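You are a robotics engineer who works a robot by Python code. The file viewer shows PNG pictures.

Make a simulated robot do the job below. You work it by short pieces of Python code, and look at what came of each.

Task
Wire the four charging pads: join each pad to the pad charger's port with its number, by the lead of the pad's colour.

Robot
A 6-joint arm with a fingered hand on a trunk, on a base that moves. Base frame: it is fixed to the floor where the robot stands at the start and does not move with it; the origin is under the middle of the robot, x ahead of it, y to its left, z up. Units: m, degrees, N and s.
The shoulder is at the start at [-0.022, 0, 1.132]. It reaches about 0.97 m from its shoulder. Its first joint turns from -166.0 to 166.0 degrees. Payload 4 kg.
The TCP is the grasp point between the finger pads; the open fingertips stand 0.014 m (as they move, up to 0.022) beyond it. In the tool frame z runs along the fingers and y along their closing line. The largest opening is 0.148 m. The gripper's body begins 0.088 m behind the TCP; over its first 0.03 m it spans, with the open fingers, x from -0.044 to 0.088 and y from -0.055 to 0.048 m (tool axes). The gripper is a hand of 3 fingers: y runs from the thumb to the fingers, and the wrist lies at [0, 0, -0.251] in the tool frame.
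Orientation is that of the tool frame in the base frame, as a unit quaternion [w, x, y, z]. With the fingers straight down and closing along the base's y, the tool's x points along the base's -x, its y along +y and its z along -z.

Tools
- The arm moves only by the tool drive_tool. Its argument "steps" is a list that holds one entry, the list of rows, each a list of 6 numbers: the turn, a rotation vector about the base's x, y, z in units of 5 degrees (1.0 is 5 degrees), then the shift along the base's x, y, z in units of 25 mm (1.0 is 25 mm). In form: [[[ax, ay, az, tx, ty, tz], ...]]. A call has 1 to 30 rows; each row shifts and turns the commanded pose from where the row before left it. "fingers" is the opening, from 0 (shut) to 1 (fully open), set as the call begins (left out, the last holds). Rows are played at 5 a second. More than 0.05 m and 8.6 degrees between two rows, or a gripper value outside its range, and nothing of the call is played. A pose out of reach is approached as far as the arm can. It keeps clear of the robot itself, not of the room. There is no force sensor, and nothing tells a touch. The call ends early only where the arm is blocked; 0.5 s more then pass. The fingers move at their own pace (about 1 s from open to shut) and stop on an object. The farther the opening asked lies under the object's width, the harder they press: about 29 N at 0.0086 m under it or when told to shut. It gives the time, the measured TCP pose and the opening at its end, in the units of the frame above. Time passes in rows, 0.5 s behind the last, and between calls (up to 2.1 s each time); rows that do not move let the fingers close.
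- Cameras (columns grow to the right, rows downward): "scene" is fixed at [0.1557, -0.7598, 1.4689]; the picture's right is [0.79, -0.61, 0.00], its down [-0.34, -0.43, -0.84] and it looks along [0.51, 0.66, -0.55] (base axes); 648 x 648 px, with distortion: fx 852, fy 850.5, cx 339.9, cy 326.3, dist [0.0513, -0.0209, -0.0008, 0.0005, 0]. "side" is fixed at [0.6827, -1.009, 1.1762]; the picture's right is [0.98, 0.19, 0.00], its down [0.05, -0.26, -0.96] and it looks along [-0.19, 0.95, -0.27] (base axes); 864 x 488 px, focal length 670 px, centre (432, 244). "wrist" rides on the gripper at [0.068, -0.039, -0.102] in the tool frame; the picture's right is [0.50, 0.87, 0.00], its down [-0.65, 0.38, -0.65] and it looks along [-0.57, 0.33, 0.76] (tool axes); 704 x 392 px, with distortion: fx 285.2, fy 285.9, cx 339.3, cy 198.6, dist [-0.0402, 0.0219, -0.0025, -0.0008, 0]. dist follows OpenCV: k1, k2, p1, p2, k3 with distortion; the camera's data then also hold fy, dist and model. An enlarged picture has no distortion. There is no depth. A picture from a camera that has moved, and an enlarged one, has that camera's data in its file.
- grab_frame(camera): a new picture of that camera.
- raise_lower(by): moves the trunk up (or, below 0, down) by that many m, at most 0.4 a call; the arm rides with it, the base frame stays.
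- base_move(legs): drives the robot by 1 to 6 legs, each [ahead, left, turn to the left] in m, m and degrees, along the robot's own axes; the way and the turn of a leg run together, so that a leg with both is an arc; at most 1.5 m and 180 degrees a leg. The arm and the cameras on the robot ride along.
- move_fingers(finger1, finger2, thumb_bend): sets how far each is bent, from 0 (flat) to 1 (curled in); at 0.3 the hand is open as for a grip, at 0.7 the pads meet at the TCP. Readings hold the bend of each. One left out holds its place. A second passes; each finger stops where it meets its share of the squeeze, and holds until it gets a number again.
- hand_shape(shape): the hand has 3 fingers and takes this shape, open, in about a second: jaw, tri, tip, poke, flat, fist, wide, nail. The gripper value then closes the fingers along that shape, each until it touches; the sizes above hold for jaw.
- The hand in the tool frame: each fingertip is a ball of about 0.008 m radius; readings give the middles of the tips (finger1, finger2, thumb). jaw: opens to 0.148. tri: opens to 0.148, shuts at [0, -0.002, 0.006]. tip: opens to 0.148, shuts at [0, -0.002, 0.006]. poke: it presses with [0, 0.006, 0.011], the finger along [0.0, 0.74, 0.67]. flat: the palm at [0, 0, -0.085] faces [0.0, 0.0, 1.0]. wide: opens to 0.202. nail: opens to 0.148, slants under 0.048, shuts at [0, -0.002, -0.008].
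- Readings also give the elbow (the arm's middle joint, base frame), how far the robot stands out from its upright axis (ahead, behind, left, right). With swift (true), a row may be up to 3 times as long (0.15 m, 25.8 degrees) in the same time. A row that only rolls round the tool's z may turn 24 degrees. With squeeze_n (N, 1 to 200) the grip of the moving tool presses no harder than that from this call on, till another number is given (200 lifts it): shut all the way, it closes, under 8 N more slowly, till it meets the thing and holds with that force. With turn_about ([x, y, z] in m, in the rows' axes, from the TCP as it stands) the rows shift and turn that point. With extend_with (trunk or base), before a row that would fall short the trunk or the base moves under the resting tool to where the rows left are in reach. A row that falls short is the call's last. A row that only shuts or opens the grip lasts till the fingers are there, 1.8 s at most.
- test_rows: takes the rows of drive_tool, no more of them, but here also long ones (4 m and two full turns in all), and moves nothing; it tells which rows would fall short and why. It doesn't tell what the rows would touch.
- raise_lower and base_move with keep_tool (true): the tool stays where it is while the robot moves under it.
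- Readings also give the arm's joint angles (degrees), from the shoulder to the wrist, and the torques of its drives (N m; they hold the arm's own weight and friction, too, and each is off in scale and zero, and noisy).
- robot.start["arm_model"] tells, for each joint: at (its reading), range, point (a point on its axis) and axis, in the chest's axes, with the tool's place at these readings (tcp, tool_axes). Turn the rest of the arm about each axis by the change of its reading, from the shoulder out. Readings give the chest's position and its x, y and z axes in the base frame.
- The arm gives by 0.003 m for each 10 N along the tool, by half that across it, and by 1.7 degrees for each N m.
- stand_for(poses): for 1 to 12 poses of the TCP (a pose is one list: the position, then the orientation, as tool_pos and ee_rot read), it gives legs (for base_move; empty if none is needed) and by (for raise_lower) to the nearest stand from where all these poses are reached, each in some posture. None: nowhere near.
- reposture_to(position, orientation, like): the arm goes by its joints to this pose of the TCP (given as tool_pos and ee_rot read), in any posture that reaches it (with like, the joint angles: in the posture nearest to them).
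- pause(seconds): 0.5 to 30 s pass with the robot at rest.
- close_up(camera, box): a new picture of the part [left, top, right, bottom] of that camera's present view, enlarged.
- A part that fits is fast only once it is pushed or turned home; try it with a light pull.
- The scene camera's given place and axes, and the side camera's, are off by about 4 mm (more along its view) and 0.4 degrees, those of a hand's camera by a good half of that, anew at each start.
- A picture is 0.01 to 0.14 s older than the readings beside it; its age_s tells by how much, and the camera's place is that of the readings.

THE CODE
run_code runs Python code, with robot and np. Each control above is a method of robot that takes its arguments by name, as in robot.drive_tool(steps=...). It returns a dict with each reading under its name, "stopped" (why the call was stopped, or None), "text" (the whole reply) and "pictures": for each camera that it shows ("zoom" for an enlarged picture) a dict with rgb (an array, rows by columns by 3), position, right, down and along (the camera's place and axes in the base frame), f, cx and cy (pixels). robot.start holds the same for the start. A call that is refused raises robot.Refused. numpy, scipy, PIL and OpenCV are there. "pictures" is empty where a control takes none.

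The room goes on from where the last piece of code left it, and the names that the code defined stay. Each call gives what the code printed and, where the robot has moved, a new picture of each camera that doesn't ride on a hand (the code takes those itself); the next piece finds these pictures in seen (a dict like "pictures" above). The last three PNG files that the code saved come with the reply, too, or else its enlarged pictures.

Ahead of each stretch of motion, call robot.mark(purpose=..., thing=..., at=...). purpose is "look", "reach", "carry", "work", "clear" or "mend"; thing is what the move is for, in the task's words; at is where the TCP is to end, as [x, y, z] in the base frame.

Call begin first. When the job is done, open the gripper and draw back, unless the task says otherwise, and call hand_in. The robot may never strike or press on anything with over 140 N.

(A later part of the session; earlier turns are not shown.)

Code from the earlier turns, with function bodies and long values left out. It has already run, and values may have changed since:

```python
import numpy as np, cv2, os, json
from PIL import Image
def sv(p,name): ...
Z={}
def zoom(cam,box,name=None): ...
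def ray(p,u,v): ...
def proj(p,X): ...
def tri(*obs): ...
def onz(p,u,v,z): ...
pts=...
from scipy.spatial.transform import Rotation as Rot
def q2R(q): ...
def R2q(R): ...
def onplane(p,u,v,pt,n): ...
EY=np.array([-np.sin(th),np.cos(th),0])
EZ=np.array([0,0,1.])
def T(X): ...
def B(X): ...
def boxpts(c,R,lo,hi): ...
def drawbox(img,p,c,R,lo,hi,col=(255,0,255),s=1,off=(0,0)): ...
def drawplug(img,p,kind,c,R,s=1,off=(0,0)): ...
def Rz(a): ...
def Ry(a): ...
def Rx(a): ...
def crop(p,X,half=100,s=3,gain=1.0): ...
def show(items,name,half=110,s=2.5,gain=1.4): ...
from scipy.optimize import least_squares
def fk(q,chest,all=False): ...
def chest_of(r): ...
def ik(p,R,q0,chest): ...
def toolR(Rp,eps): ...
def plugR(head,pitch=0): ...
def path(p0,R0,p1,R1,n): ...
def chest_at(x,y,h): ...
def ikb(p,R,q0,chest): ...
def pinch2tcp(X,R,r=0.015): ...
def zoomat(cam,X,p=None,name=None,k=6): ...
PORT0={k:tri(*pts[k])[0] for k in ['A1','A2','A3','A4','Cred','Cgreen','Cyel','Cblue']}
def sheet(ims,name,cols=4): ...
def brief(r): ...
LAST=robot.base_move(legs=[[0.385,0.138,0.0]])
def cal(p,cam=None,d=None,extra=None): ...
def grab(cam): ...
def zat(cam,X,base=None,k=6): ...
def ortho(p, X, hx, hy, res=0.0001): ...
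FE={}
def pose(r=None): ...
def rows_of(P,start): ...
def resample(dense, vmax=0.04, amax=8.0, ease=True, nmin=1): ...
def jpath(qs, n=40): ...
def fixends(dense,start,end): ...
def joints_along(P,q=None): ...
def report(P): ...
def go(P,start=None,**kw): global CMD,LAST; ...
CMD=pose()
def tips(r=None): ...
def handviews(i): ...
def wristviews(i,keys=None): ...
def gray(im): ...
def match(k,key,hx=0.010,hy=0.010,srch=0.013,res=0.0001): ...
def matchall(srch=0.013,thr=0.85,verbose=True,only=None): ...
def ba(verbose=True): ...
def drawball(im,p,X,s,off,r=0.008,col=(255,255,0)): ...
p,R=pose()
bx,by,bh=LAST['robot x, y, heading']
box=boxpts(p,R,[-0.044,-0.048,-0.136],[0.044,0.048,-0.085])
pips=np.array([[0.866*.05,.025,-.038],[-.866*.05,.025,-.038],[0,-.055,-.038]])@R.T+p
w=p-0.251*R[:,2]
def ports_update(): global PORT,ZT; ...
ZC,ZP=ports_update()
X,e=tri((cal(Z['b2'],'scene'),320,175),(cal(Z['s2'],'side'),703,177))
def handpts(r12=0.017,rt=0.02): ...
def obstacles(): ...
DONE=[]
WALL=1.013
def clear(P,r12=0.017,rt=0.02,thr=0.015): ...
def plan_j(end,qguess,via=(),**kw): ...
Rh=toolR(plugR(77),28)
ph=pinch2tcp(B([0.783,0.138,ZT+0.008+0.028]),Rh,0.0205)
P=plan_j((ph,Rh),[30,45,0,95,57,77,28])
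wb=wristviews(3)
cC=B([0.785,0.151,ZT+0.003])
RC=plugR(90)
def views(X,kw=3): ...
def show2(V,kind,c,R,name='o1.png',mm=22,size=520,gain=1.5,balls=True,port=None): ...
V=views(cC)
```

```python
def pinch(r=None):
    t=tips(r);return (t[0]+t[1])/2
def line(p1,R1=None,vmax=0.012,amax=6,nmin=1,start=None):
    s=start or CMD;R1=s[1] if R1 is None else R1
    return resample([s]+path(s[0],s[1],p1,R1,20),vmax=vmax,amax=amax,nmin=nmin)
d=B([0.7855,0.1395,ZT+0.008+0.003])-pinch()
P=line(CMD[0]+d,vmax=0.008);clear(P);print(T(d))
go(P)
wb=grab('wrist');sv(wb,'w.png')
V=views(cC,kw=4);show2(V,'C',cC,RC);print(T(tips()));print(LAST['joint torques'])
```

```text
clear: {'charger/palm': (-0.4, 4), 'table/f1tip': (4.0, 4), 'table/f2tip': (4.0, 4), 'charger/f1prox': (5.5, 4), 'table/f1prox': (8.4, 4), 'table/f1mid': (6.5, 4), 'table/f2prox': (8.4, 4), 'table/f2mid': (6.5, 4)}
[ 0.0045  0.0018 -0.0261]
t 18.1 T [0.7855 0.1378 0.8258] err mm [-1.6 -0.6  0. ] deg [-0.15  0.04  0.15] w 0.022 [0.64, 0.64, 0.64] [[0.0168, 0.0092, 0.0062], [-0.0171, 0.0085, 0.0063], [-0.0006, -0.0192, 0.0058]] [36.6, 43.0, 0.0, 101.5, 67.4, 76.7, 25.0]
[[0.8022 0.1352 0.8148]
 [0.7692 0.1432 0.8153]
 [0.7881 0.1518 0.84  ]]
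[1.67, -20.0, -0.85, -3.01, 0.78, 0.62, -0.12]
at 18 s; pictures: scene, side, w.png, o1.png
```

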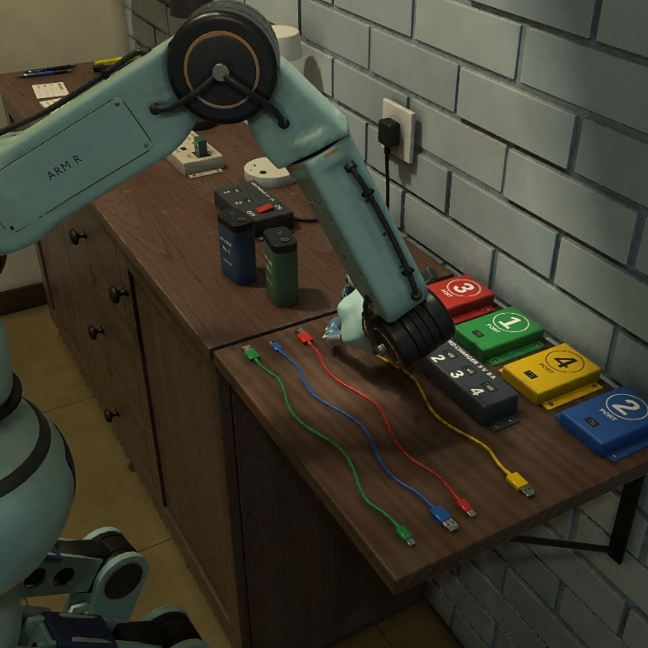

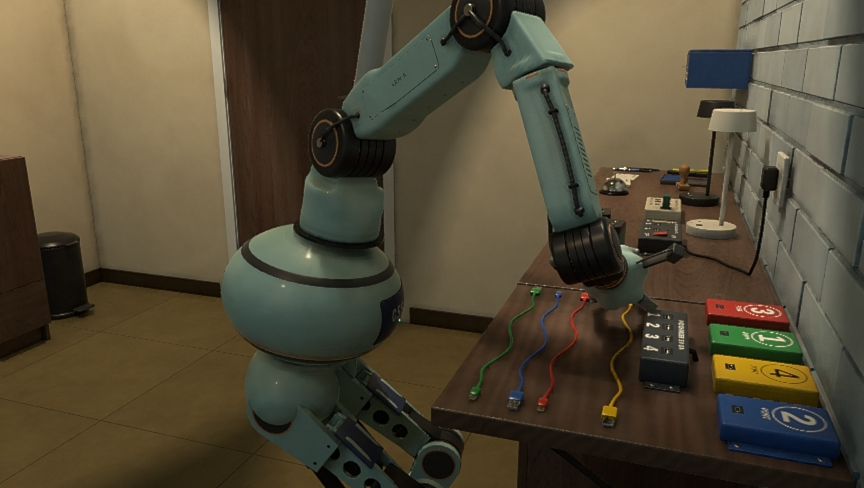

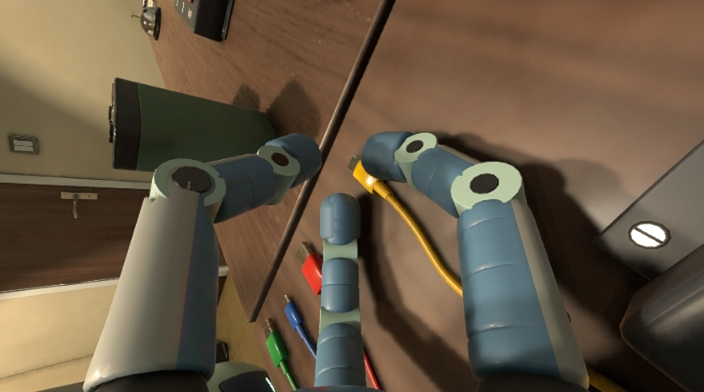

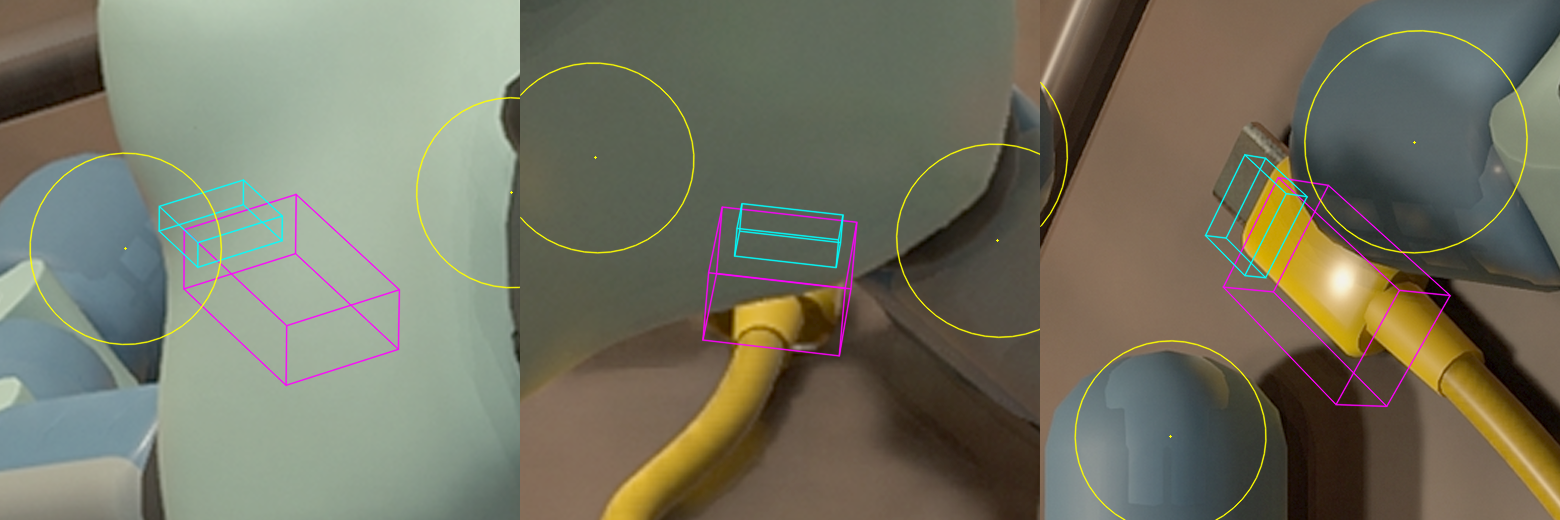

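```python
from scipy.spatial import ConvexHull
from scipy.ndimage import map_coordinates, gaussian_filter
DIM={'A':dict(w=0.016,t=0.008,L=0.022,r=0.0022,mw=0.012,mt=0.0045,ml=0.012,mr=0.0004,sr=0.0026,sl=0.008,ch=0.0006),
     'C':dict(w=0.0108,t=0.006,L=0.016,r=0.0026,mw=0.00825,mt=0.0024,ml=0.0066,mr=0.00115,sr=0.0023,sl=0.008,ch=0.0006)}
def ring(x,w,t,r,n=7):
    o=[]
    for cy,cz,a0 in ((1,1,0),(-1,1,90),(-1,-1,180),(1,-1,270)):
        for a in np.radians(np.linspace(a0,a0+90,n)): o.append([x,cy*(w/2-r)+r*np.cos(a),cz*(t/2-r)+r*np.sin(a)])
    return np.array(o)
def parts(d):
    c=d['ch']
    return {'body':np.r_[ring(0,d['w']-2*c,d['t']-2*c,d['r']-c),ring(-c,d['w'],d['t'],d['r']),ring(-d['L']+c,d['w'],d['t'],d['r']),ring(-d['L'],d['w']-2*c,d['t']-2*c,d['r']-c)],
     'metal':np.r_[ring(0,d['mw'],d['mt'],d['mr']),ring(d['ml'],d['mw'],d['mt'],d['mr'])],
     'sr':np.r_[ring(-d['L'],2*d['sr'],2*d['sr'],d['sr']),ring(-d['L']-d['sl'],1.8*d['sr'],1.8*d['sr'],0.9*d['sr'])]}
def drawplug(img,p,kind,c,R,s=1,off=(0,0),d=None):
    d=d or DIM[kind]
    def pl(uv,col): cv2.polylines(img,[np.round(((uv-off+0.5)*s-0.5)*16).astype(np.int32)],True,col,1,cv2.LINE_AA,4)
    for (nm,Q),col in zip(parts(d).items(),[(255,0,255),(0,255,255),(255,255,255)]):
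        uv=proj(p,c+Q@R.T);pl(uv[ConvexHull(uv).vertices],col)
    if (p['position']-c)@R[:,0]>0: pl(proj(p,c+ring(d['ml'],d['mw'],d['mt'],d['mr'])@R.T),(0,255,255))
def sil(p,Q,step):
    # samples on the outline: model point, picture normal
    return None
def edge_obs(p,kind,c,R,srch_mm,use=('body','metal'),d=None,occl=True,maskf=None,ming=3.0):
    d=d or DIM[kind];PA=parts(d);UV={k:proj(p,c+Q@R.T) for k,Q in PA.items()};H={k:ConvexHull(u) for k,u in UV.items()}
    ppm=p['f']/((c-p['position'])@p['along'])/1000
    raw=p.get('raw',p)
    if '_sm' not in raw: raw['_sm']=gaussian_filter(255*(raw['rgb']/255.)**0.6,(max(0.7,0.06*ppm),)*2+(0,))
    im=raw['_sm'];out=[]
    front=(p['position']-c)@R[:,0]>0
    for k in use:
        vs=H[k].vertices
        for a,b in zip(vs,np.roll(vs,-1)):
            e=UV[k][b]-UV[k][a];L=np.linalg.norm(e)
            if L<1e-6: continue
            n=np.array([e[1],-e[0]])/L;m=L/ppm/0.5;cnt=int(np.ceil(m))
            for t in (np.arange(cnt)+0.5)/cnt:
                Xm=PA[k][a]*(1-t)+PA[k][b]*t;X=c+R@Xm;uv=proj(p,X)[0]
                hid=False
                for k2 in PA:
                    if k2!=k and (H[k2].equations[:,:2]@uv+H[k2].equations[:,2]).max()<0.25*ppm:
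                        if not(k=='metal' and k2=='body' and front and Xm[0]>0.0005): hid=True
                if hid: continue
                if occl is not False:
                    v=X-p['position'];dist=np.linalg.norm(v);v/=dist;w=occl[:,:3]-p['position'];al=w@v
                    if ((np.linalg.norm(w-np.outer(al,v),axis=1)<occl[:,3])&(al<dist+0.002)).any(): continue
                if maskf and not maskf(X): continue
                ss=np.arange(-srch_mm*ppm,srch_mm*ppm+.01,0.25);prof=0
                for o in (-0.15*ppm,0,0.15*ppm):
                    xy=uv+ss[:,None]*n+o*e/L
                    prof=prof+np.stack([map_coordinates(im[...,ch_],[xy[:,1],xy[:,0]],order=1,mode='nearest') for ch_ in range(3)],1)/3
                gr=np.gradient(prof,axis=0)*4
                if k=='body': gr=gr-0.75*gr.mean(1,keepdims=True);gr=gr*2
                g=np.linalg.norm(gr,axis=1);gw=g*np.exp(-0.5*(ss/(srch_mm*ppm))**2);i=gw.argmax()
                if i in (0,len(ss)-1) or g[i]<ming*6/max(ppm,6): continue
                out.append((p,k,a,b,t,n,uv+ss[i]*n,ppm,np.sqrt(m/cnt)))
    return out
def occluders(r=None):
    r=r or LAST;p,R=pose(r);o=[]
    for t in np.array(r['fingertips']):
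        rr=np.hypot(t[0],t[1]);dd=t[:2]/rr
        J=[(0.037,-0.088,0.013),(0.054+(rr-0.026)*0.4,-0.038,0.012),(rr+0.010,-0.009,0.0115),(rr+0.0015,t[2]-0.001,0.0100)]
        for a,b in zip(J[:-1],J[1:]):
            for s in np.linspace(0,1,8):
                x,z,rad=np.array(a)*(1-s)+np.array(b)*s;o.append(np.r_[p+R@np.array([dd[0]*x,dd[1]*x,z]),rad])
    for z,rad in ((-0.11,0.042),(-0.15,0.032),(-0.19,0.035),(-0.251,0.05)): o.append(np.r_[p+R[:,2]*z,rad])
    return np.array(o)
def fitplug(V,kind,c,R,srchs=(2.5,1.5,0.8,0.5,0.4),prior=(5,5,5,10,10,10),dims=(),occl=False,use=('body','metal'),maskf=None,voff=0.0,verbose=True):
    # prior: mm along the plug's axes, degrees about them; voff: sigma (mm) of a shift of each view but the first
    V=[cal(p) for p in V];d=dict(DIM[kind]);c0,R0_=c.copy(),R.copy();nd=len(dims)
    x=np.r_[np.zeros(6),[d[k]*1000 for k in dims],np.zeros(2*len(V))];d0=x[6:6+nd].copy()
    def unp(x):
        dd=dict(d);dd.update({k:v/1000 for k,v in zip(dims,x[6:6+nd])})
        VV=[]
        for i,p in enumerate(V):
            q=dict(p);o=x[6+nd+2*i:8+nd+2*i]/1000;q['position']=p['position']-o[0]*p['right']-o[1]*p['down'];q['i']=i;VV.append(q)
        return c0+R0_@x[:3]/1000,R0_@Rot.from_rotvec(x[3:6],degrees=True).as_matrix(),dd,VV
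    for sr in srchs:
        cc,RR,dd,VV=unp(x);O=[edge_obs(p,kind,cc,RR,sr,use,dd,occl,maskf) for p in VV]
        def res(x):
            cc,RR,dd,VV=unp(x);PA=parts(dd);r=[]
            for p,ob in zip(VV,O):
                if not ob: continue
                Xm=np.array([PA[o[1]][o[2]]*(1-o[4])+PA[o[1]][o[3]]*o[4] for o in ob]);uv=proj(p,cc+Xm@RR.T)
                e=((uv-np.array([o[6] for o in ob]))*np.array([o[5] for o in ob])).sum(1)/ob[0][7]*np.array([o[8] for o in ob])/max(0.1,sr/4)
                r.append(np.sign(e)*np.sqrt(np.log1p(e**2)))
            r.append(x[:6]/np.array(prior));r.append((x[6:6+nd]-d0)/1.0)
            sg=np.full(2*len(V),max(voff,1e-3));sg[:2]=1e-3;r.append(x[6+nd:]/sg)
            return np.concatenate(r)
        s=least_squares(res,x,diff_step=None,x_scale=1.0);x=s.x
    cc,RR,dd,VV=unp(x)
    if verbose:
        sd_=np.sqrt(np.diag(np.linalg.inv(s.jac.T@s.jac)))
        print('fit',T(cc),'fwd',np.round(T(RR[:,0]),3),'left',np.round(T(RR[:,1]),3),'n',[len(o) for o in O],'sd',np.round(sd_[:6],2),{k:round(dd[k]*1000,2) for k in dims},'voff',np.round(x[8+nd:],2))
    return cc,RR,dd,VV
def show3(VV,kind,c,R,name='o1.png',mm=18,size=520,gain=1.5,d=None,center=None,extra=None):
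    ims=[]
    for p in VV:
        X=c-R[:,0]*0.004 if center is None else center
        half=mm*0.001*p['f']/((X-p['position'])@p['along']);s=size/(2*half)
        im,off=crop(p,X,half,s,gain);im=np.ascontiguousarray(cv2.copyMakeBorder(im,0,2,0,2,cv2.BORDER_CONSTANT)[:size,:size])
        if kind: drawplug(im,p,kind,c,R,s,np.array(off),d)
        if extra: extra(im,p,s,np.array(off))
        ims.append(im)
    sheet(ims,name,len(ims))
Vn=[cal(Z['c1'],'scene'),cal(Z['s1'],'side')]
c,R,d,VV=fitplug(Vn,'A',FE['hY']+EY*0.006-EZ*0.00225,plugR(-90),dims=('w','t','L','r','mw','mt','ml'),prior=(5,5,5,.3,.5,5));show3(VV,'A',c,R,'o1.png',d=d,mm=22)
X,_=tri((Vn[0],261,389),(Vn[1],300,267))
c,R,d,VV=fitplug(Vn,'C',X+EY*0.0066-EZ*0.0012,plugR(-90),dims=('w','t','L','r','mw','mt','ml'),prior=(5,5,5,.3,.5,5));show3(VV,'C',c,R,'o2.png',d=d)
c,R,d,VV=fitplug([V[2],cal(Z['b2'],'scene'),cal(Z['s2'],'side')],'C',cC+B([0.001,0.001,-0.001]),RC,dims=('w','t','L','r','mw','mt','ml'),prior=(5,5,5,.3,.5,5),voff=2);show3(VV,'C',c,R,'o3.png',d=d)
```

```text
fit [ 0.784  -0.2345  0.8075] fwd [-0.001 -1.     0.004] left [ 1.    -0.001  0.003] n [184, 165] sd [0.06 0.01 0.02 0.19 0.11 0.07] {'w': np.float64(15.2), 't': np.float64(7.44), 'L': np.float64(21.01), 'r': np.float64(2.38), 'mw': np.float64(11.51), 'mt': np.float64(4.53), 'ml': np.float64(11.43)} voff [ 0. -0.]
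fit [ 0.7118 -0.2326  0.8064] fwd [ 0.    -1.    -0.013] left [ 1.  0. -0.] n [129, 102] sd [0.07 0.02 0.03 0.25 0.17 0.1 ] {'w': np.float64(10.95), 't': np.float64(6.17), 'L': np.float64(16.43), 'r': np.float64(3.41), 'mw': np.float64(7.86), 'mt': np.float64(1.48), 'ml': np.float64(7.21)} voff [ 0. -0.]
code30:89: RuntimeWarning: invalid value encountered in divide
  sg=np.full(2*len(V),max(voff,1e-3));sg[:2]=1e-3;r.append(x[6+nd:]/sg)
code30:89: RuntimeWarning: divide by zero encountered in divide
  sg=np.full(2*len(V),max(voff,1e-3));sg[:2]=1e-3;r.append(x[6+nd:]/sg)
Traceback (most recent call last):
  File "code30", line 111, in <module>
    c,R,d,VV=fitplug([V[2],cal(Z['b2'],'scene'),cal(Z['s2'],'side')],'C',cC+B([0.001,0.001,-0.001]),RC,dims=('w','t','L','r','mw','mt','ml'),prior=(5,5,5,.3,.5,5),voff=2);show3(VV,'C',c,R,'o3.png',d=d)
             ~~~~~~~^^^^^^^^^^^^^^^^^^^^^^^^^^^^^^^^^^^^^^^^^^^^^^^^^^^^^^^^^^^^^^^^^^^^^^^^^^^^^^^^^^^^^^^^^^^^^^^^^^^^^^^^^^^^^^^^^^^^^^^^^^^^^^^^^^^^^^^^^^^^^^^^^^^^^^
  File "code30", line 91, in fitplug
    s=least_squares(res,x,diff_step=None,x_scale=1.0);x=s.x
ValueError: Residuals are not finite in the initial point.
at 18 s; pictures: o1.png, o2.png
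```

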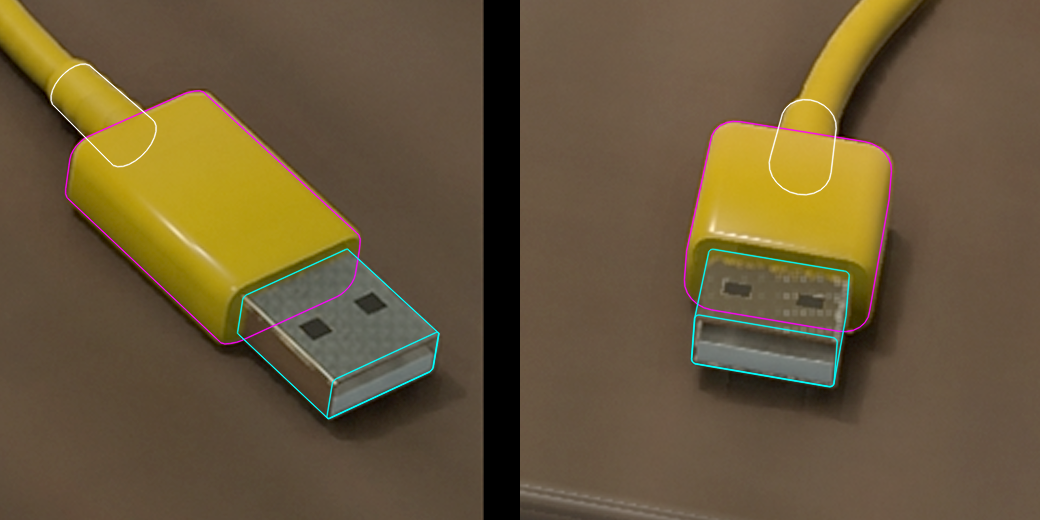

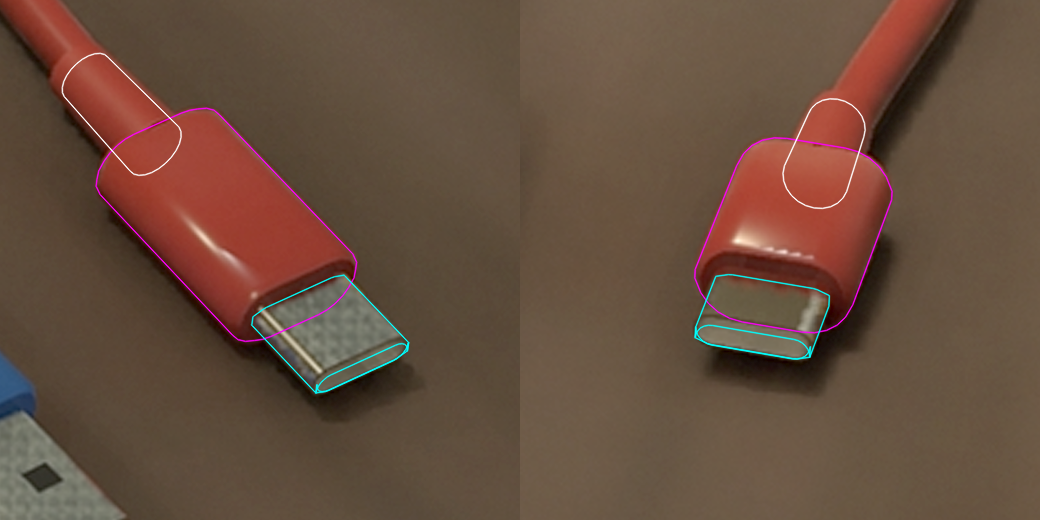

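```python
DIM['A'].update(w=0.0155,t=0.0076,L=0.021,r=0.0023,mw=0.0118,mt=0.0045,ml=0.0116)
DIM['C'].update(w=0.011,t=0.0062,L=0.0165,r=0.0029,mw=0.0082,mt=0.0024,ml=0.0066)
c,R,d,VV=fitplug([cal(Z['b2'],'scene'),cal(Z['s2'],'side')],'C',cC+B([0.0,0.000,0.0]),RC,prior=(5,5,5,.3,.5,5));cY=c;RY=R
c2,R2,d,VV2=fitplug([V[2]],'C',cY+B([0.002,0.001,0.0]),RY,prior=(5,5,5,.3,.5,5),occl=occluders())
show3(VV+VV2,'C',c2,R2,'o3.png')
c2,R2,d,VV2=fitplug([V[2]]+VV,'C',c2,R2,prior=(5,5,5,.3,.5,5),voff=3.0,srchs=(1.5,0.8,0.5))
show3(VV2,'C',c2,R2,'o2.png')
```

```text
fit [0.7847 0.1509 0.8064] fwd [ 0.004  1.    -0.021] left [-1.     0.004  0.008] n [115, 77] sd [0.06 0.03 0.04 0.26 0.12 0.15] {} voff [ 0. -0.]
fit [0.7873 0.1535 0.8055] fwd [-0.016  1.    -0.001] left [-1.    -0.016  0.005] n [84] sd [0.46 0.23 0.46 0.29 0.4  0.3 ] {} voff []
fit [0.7872 0.1537 0.8053] fwd [-0.013  1.    -0.001] left [-1.    -0.013  0.015] n [100, 118, 66] sd [0.27 0.14 0.29 0.26 0.12 0.13] {} voff [-0.79  1.14 -1.54  0.51]
at 18 s; pictures: o3.png, o2.png
```

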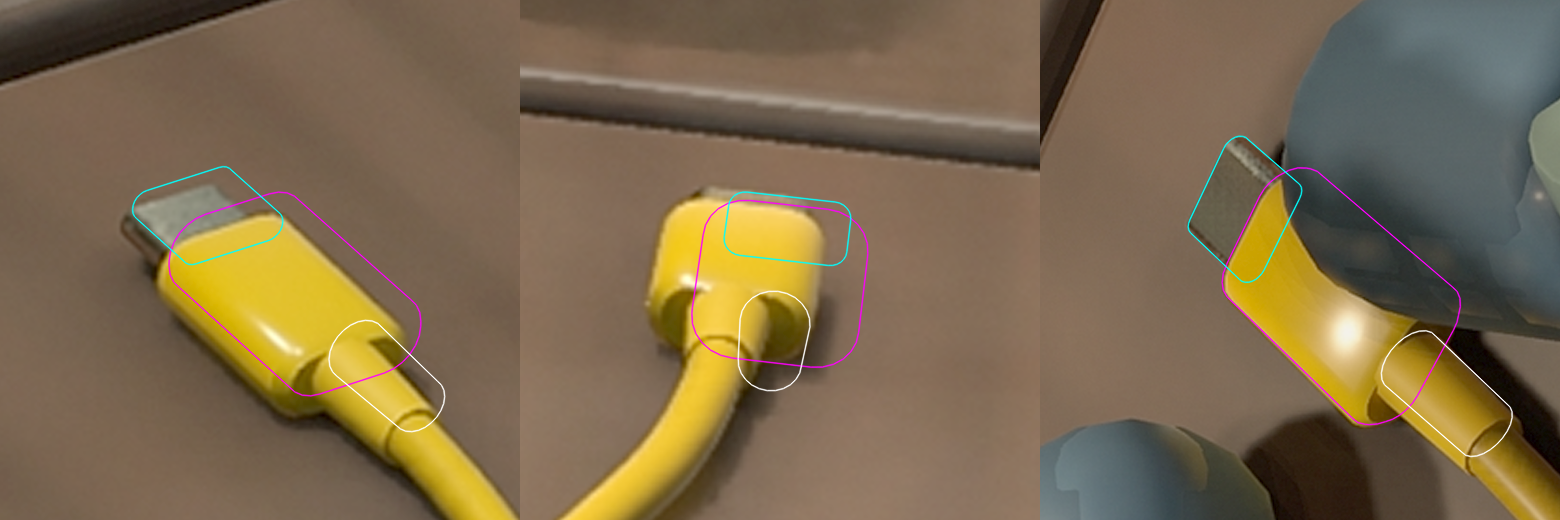

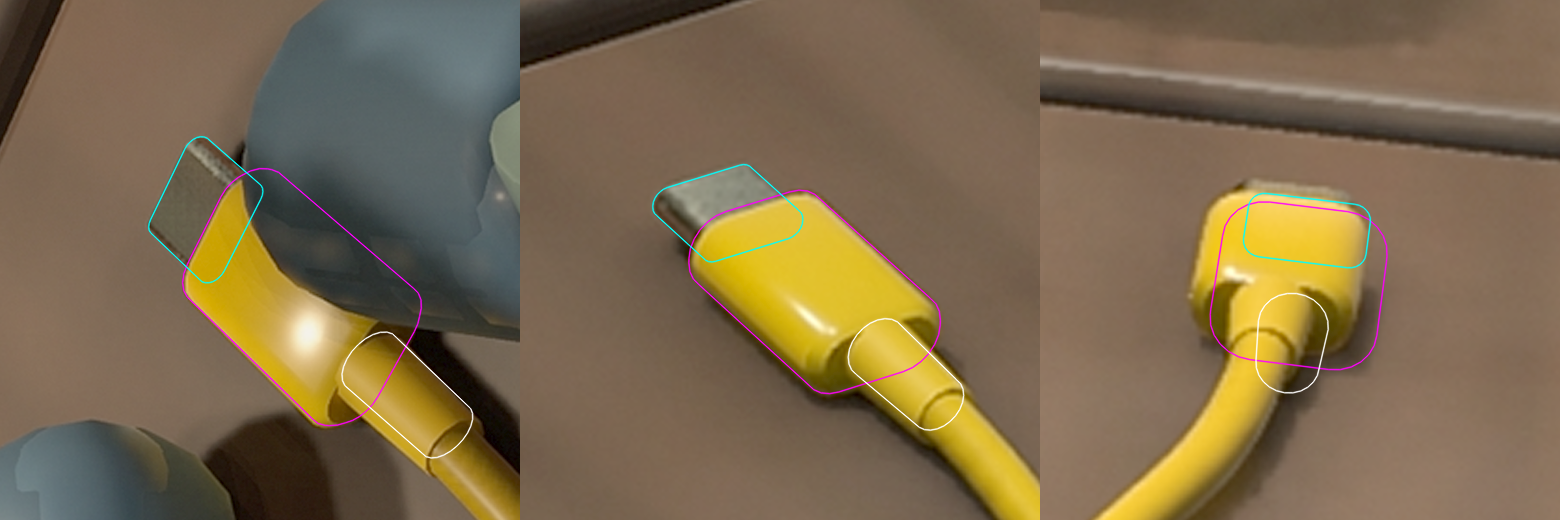

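```python
def about(pt,dR,d=np.zeros(3),start=None):
    p,R=start or CMD;return pt+dR@(p-pt)+d,dR@R
e=about(pinch(),Rz(-1.0),B([0.0003,0.0015,-0.0062]))
P=line(*e,vmax=0.004);go(P)
print(T(tips()));print(LAST['joint torques'])
V=views(cC,kw=4);show2(V,'C',c2,R2)
```

```text
t 18.9 T [0.7845 0.139  0.8202] err mm [-3.  -0.9  0.6] deg [-0.09 -0.04  0.17] w 0.022 [0.64, 0.64, 0.64] [[0.0168, 0.0092, 0.0062], [-0.0171, 0.0085, 0.0063], [-0.0006, -0.0192, 0.0058]] [36.5, 43.4, 0.0, 102.2, 68.5, 75.9, 24.3]
[[0.8011 0.1361 0.8092]
 [0.7683 0.1446 0.8097]
 [0.7873 0.1529 0.8344]]
[2.1, -19.59, -0.75, -3.14, 0.47, 0.47, -0.14]
at 19 s; pictures: scene, side, o1.png
```

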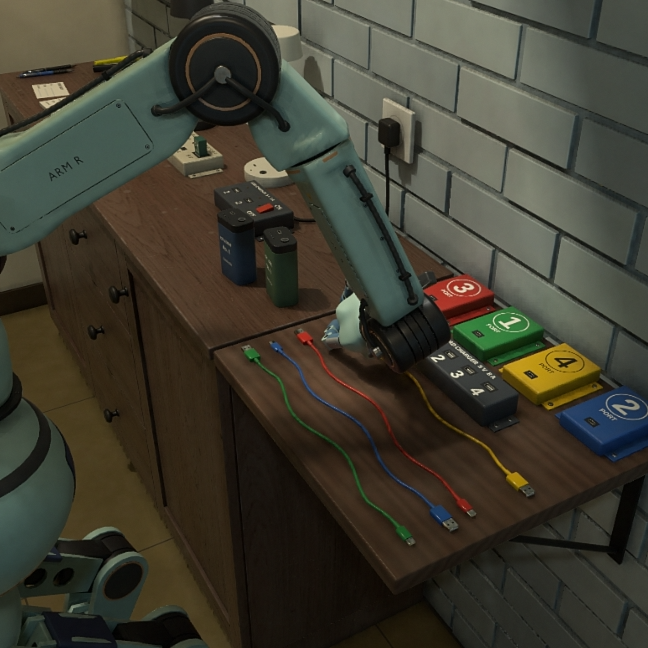

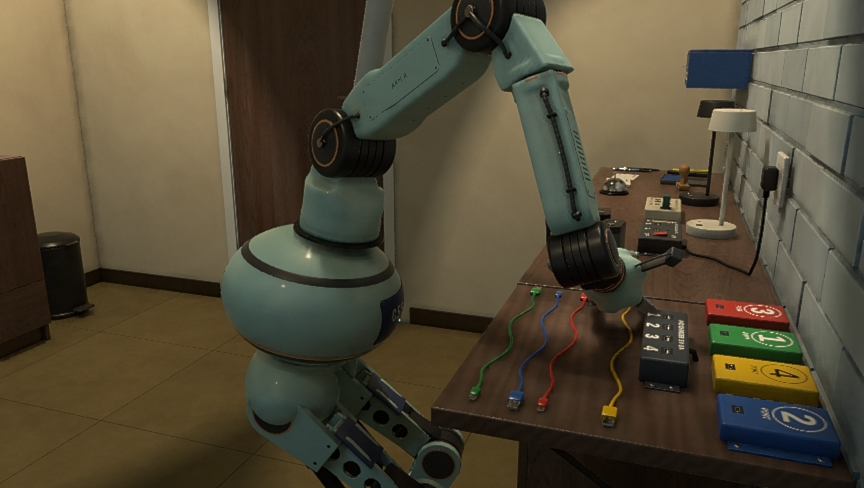

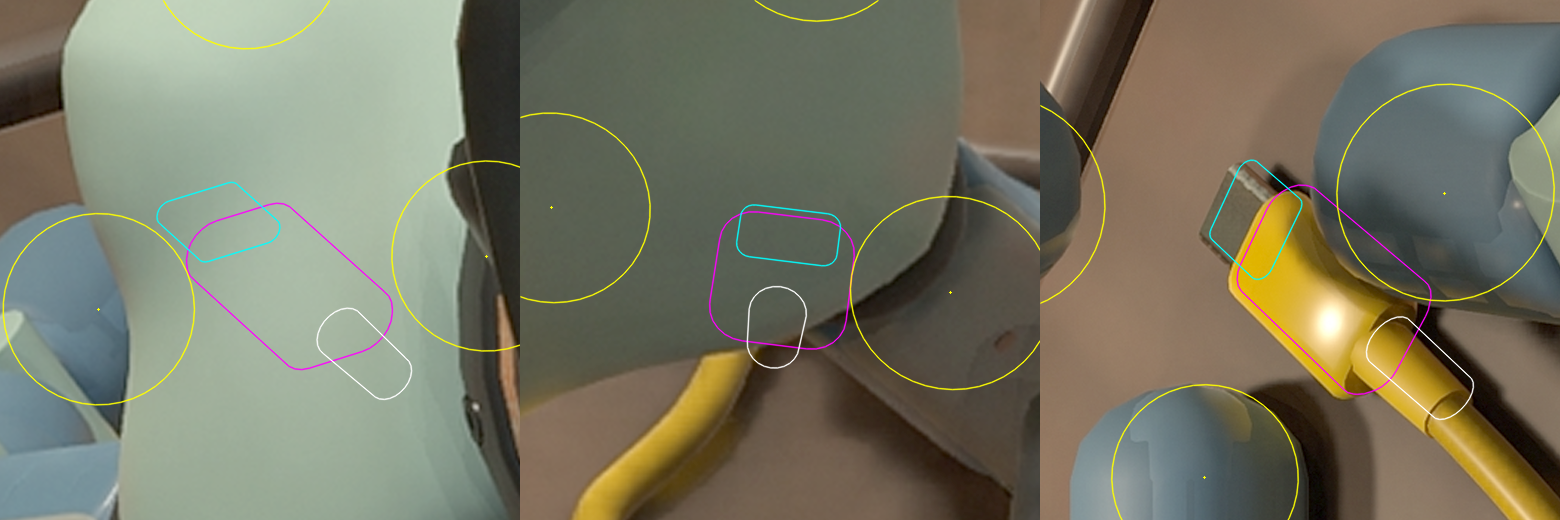

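```python
go(line(CMD[0]+[0,0,-0.002]))
print(T(tips()));print(LAST['joint torques'])
V=views(cC,kw=4)
c3,R3,d,VV2=fitplug([V[2]],'C',c2,R2,prior=(5,5,5,.3,.5,5),occl=occluders())
show2(V,'C',c3,R3)
```

```text
t 19.4 T [0.7848 0.1379 0.82  ] err mm [-2.6 -2.   2.4] deg [-0.19  0.    0.31] w 0.0219 [0.64, 0.64, 0.64] [[0.0167, 0.0082, 0.0057], [-0.0165, 0.0079, 0.0062], [-0.0006, -0.0192, 0.0058]] [36.5, 43.5, 0.0, 102.1, 68.5, 75.8, 24.2]
[[0.8013 0.1351 0.8101]
 [0.7692 0.1435 0.8101]
 [0.7876 0.1519 0.8342]]
[1.44, -18.41, -0.78, -2.86, 0.27, 0.04, -0.11]
fit [0.7867 0.1553 0.8041] fwd [0.003 1.    0.023] left [-1.     0.002  0.012] n [94] sd [0.36 0.16 0.35 0.28 0.34 0.27] {} voff []
at 19 s; pictures: scene, side, o1.png
```

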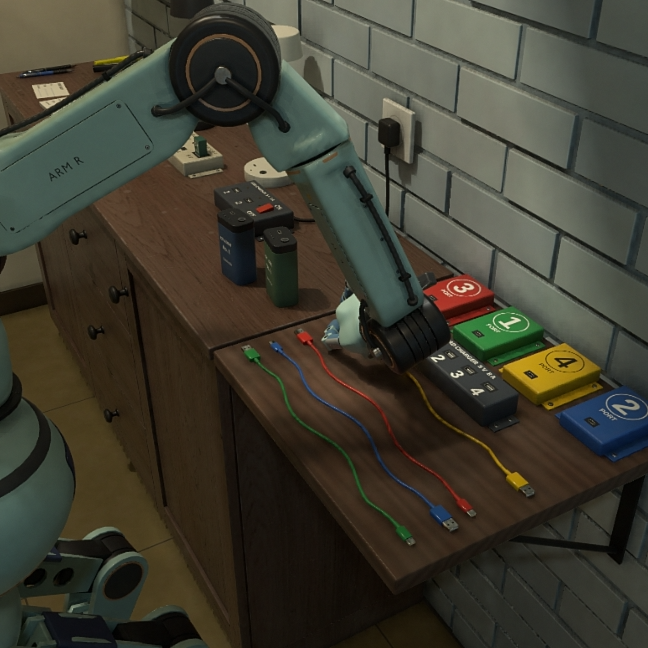

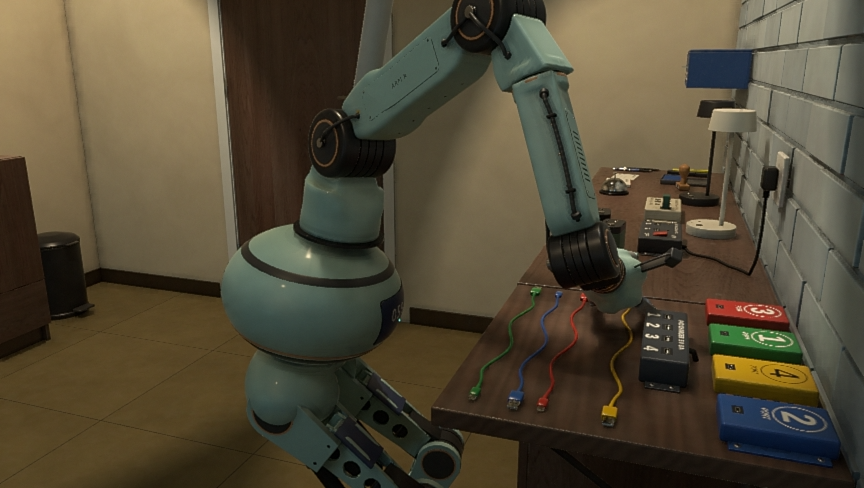

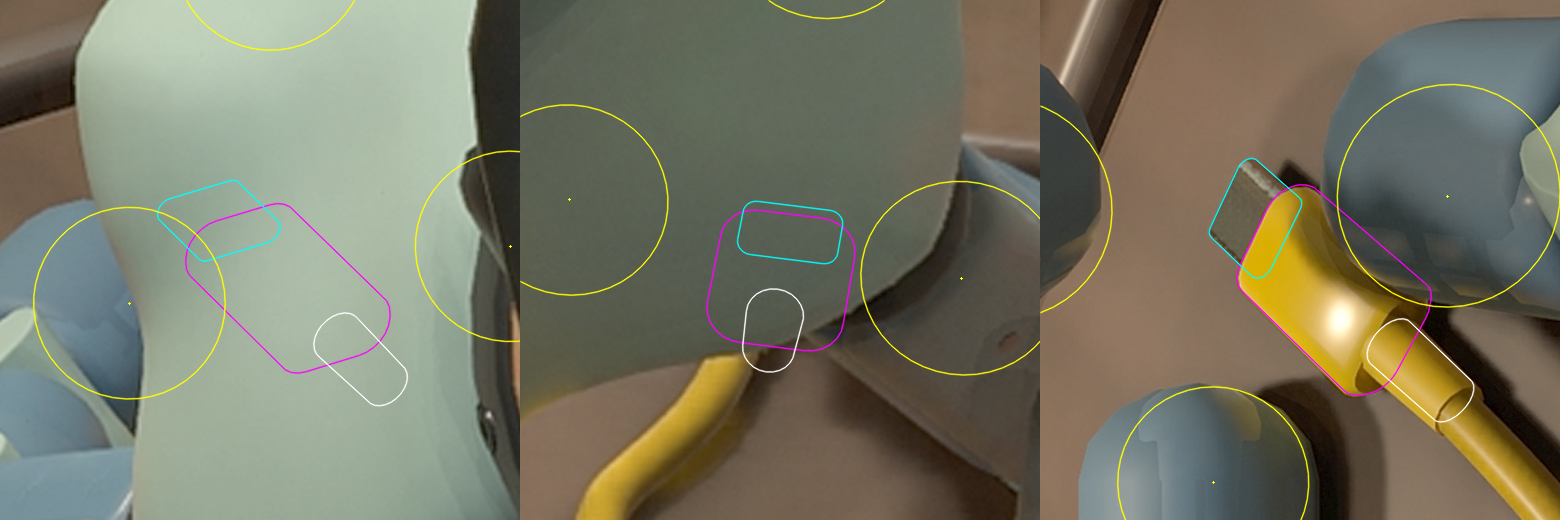

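```python
ZT=0.8020
go(line(CMD[0]+B([0.0015,0.0035,0])),squeeze_n=16)
print(T(tips()));print(LAST['joint torques'])
LAST=robot.move_fingers(finger1=0.72,finger2=0.72);print(LAST['text'])
print(T(tips()))
V=views(cC,kw=4)
c3,R3,d,VV2=fitplug([V[2]],'C',c3,R3,prior=(5,5,5,5,5,10),occl=occluders())
show2(V,'C',c3,R3)
```

```text
t 20.1 T [0.7876 0.1411 0.819 ] err mm [-1.3 -2.3  1.4] deg [-0.25  0.01  0.33] w 0.0238 [0.65, 0.64, 0.64] [[0.0154, 0.0094, 0.0052], [-0.0165, 0.0088, 0.0051], [-0.0006, -0.0192, 0.0058]] [36.2, 43.4, 0.0, 102.1, 68.7, 75.6, 24.4]
[[0.8026 0.1376 0.8083]
 [0.7717 0.1453 0.8088]
 [0.7904 0.155  0.8332]]
[0.71, -17.61, -0.59, -2.66, 0.46, -0.12, -0.1]
t: 21.4
tool_pos: [0.7993, 0.0274, 0.8196]
ee_rot: [-0.505, 0.842, -0.165, 0.099]
width: 0.0111
shape: fingers
bend: [0.68, 0.67, 0.64]
fingertips: [[0.0098, 0.005, 0.0071], [-0.0107, 0.005, 0.008], [-0.0006, -0.0192, 0.0058]]
joint angles: [36.1, 43.6, 0.0, 102.1, 68.8, 75.6, 24.3]
joint torques: [1.36, -19.19, -0.94, -3.44, 0.58, 0.6, -0.1]
elbow: [0.5857, -0.0423, 1.2279]
trunk travel left (down, up): [-0.182, 0.135]
robot x, y, heading: [0.3504, 0.124, 0.0]
stands out: [0.505, 0.312, 0.363, 0.361]
chest position: [0.2845, 0.125, 1.0378]
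chest axes: [[0.9827, -0.0016, -0.1849], [0.0016, 1.0, 0.0], [0.1849, -0.0003, 0.9827]]
[[0.7975 0.1432 0.8118]
 [0.7778 0.149  0.8114]
 [0.7899 0.1557 0.8338]]
fit [0.7904 0.1501 0.8105] fwd [-0.096  0.994 -0.048] left [-0.95  -0.106 -0.294] n [54] sd [2.02 1.04 2.03 1.36 1.46 0.97] {} voff []
at 22 s; pictures: scene, side, o1.png
```

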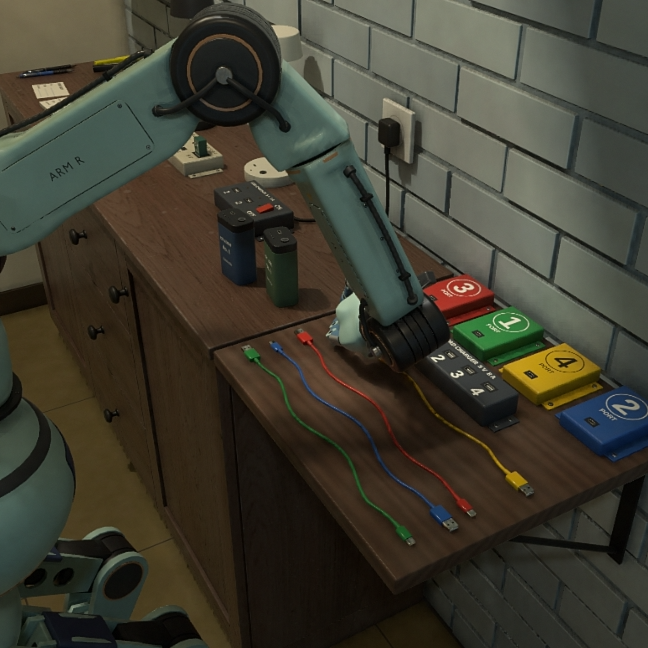

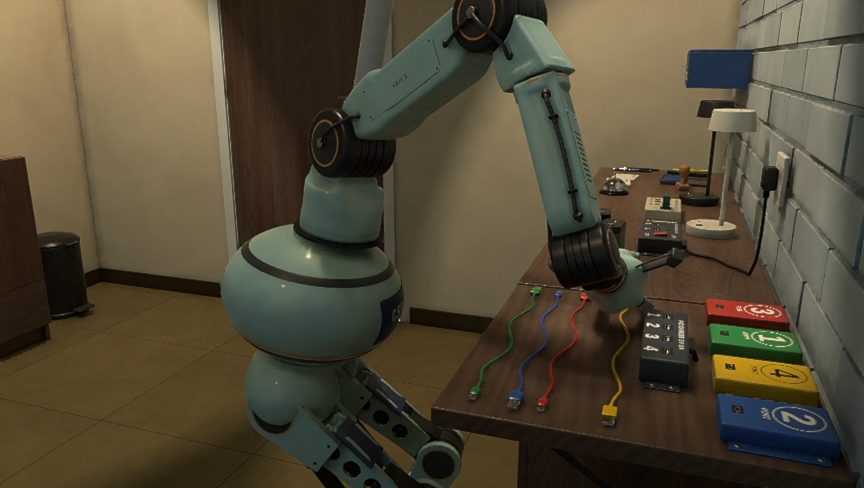

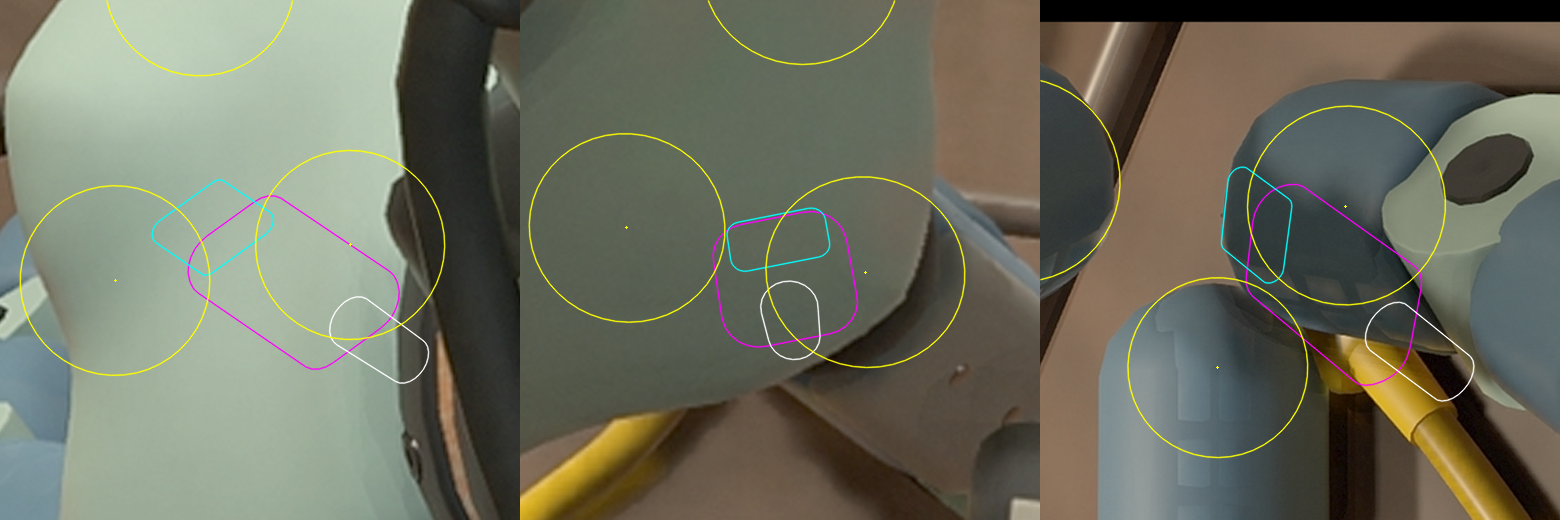

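```python
wb5=grab('wrist');Image.fromarray((255*(cv2.resize(wb5['rgb'],None,fx=1.8,fy=1.8,interpolation=cv2.INTER_CUBIC)/255.)**0.75).astype(np.uint8)).save('w.png')
Vf=[cal(Z['b1'],'scene'),cal(Z['s2'],'side')]
INIT={}
for nm,kind,uvs,uvd in [('GA','A',(113,236),(133,110)),('RA','A',(428,135),(430,142)),('BC','C',(262,197),(266,130))]:
    X=onz(Vf[0],*uvs,0.8035+DIM[kind]['t'])-EZ*DIM[kind]['t']/2
    c,R,d,VV=fitplug(Vf,kind,X,plugR(90),prior=(5,5,5,.3,.5,5));INIT[nm]=(kind,c,R)
ims=[]
zs={}
for nm,(kind,c,R) in INIT.items():
    zs[nm]=zat('wrist',c,wb5,k=5)
    im,off=crop(zs[nm],c-R[:,0]*0.004,150,1.5,1.4);drawplug(im,zs[nm],kind,c,R,1.5,np.array(off));ims.append(im)
sheet(ims,'o1.png',3)
zz=zat('scene',tips()[1]);im,off=crop(zz,tips()[1],200,1.8,1.6);drawball(im,zz,tips()[1],1.8,np.array(off));sheet([im],'o2.png',1)
```

```text
fit [0.6333 0.1522 0.807 ] fwd [-0.002  1.    -0.008] left [-1.    -0.002  0.004] n [161, 134] sd [0.04 0.01 0.02 0.18 0.06 0.06] {} voff [ 0. -0.]
fit [0.7141 0.1523 0.8072] fwd [ 0.006  1.    -0.009] left [-1.     0.006  0.009] n [164, 136] sd [0.04 0.01 0.02 0.17 0.06 0.06] {} voff [ 0. -0.]
fit [0.6705 0.1515 0.8064] fwd [-0.035  0.999 -0.009] left [-0.999 -0.035  0.007] n [114, 84] sd [0.05 0.02 0.03 0.25 0.12 0.13] {} voff [ 0. -0.]
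at 22 s; pictures: w.png, o1.png, o2.png
```

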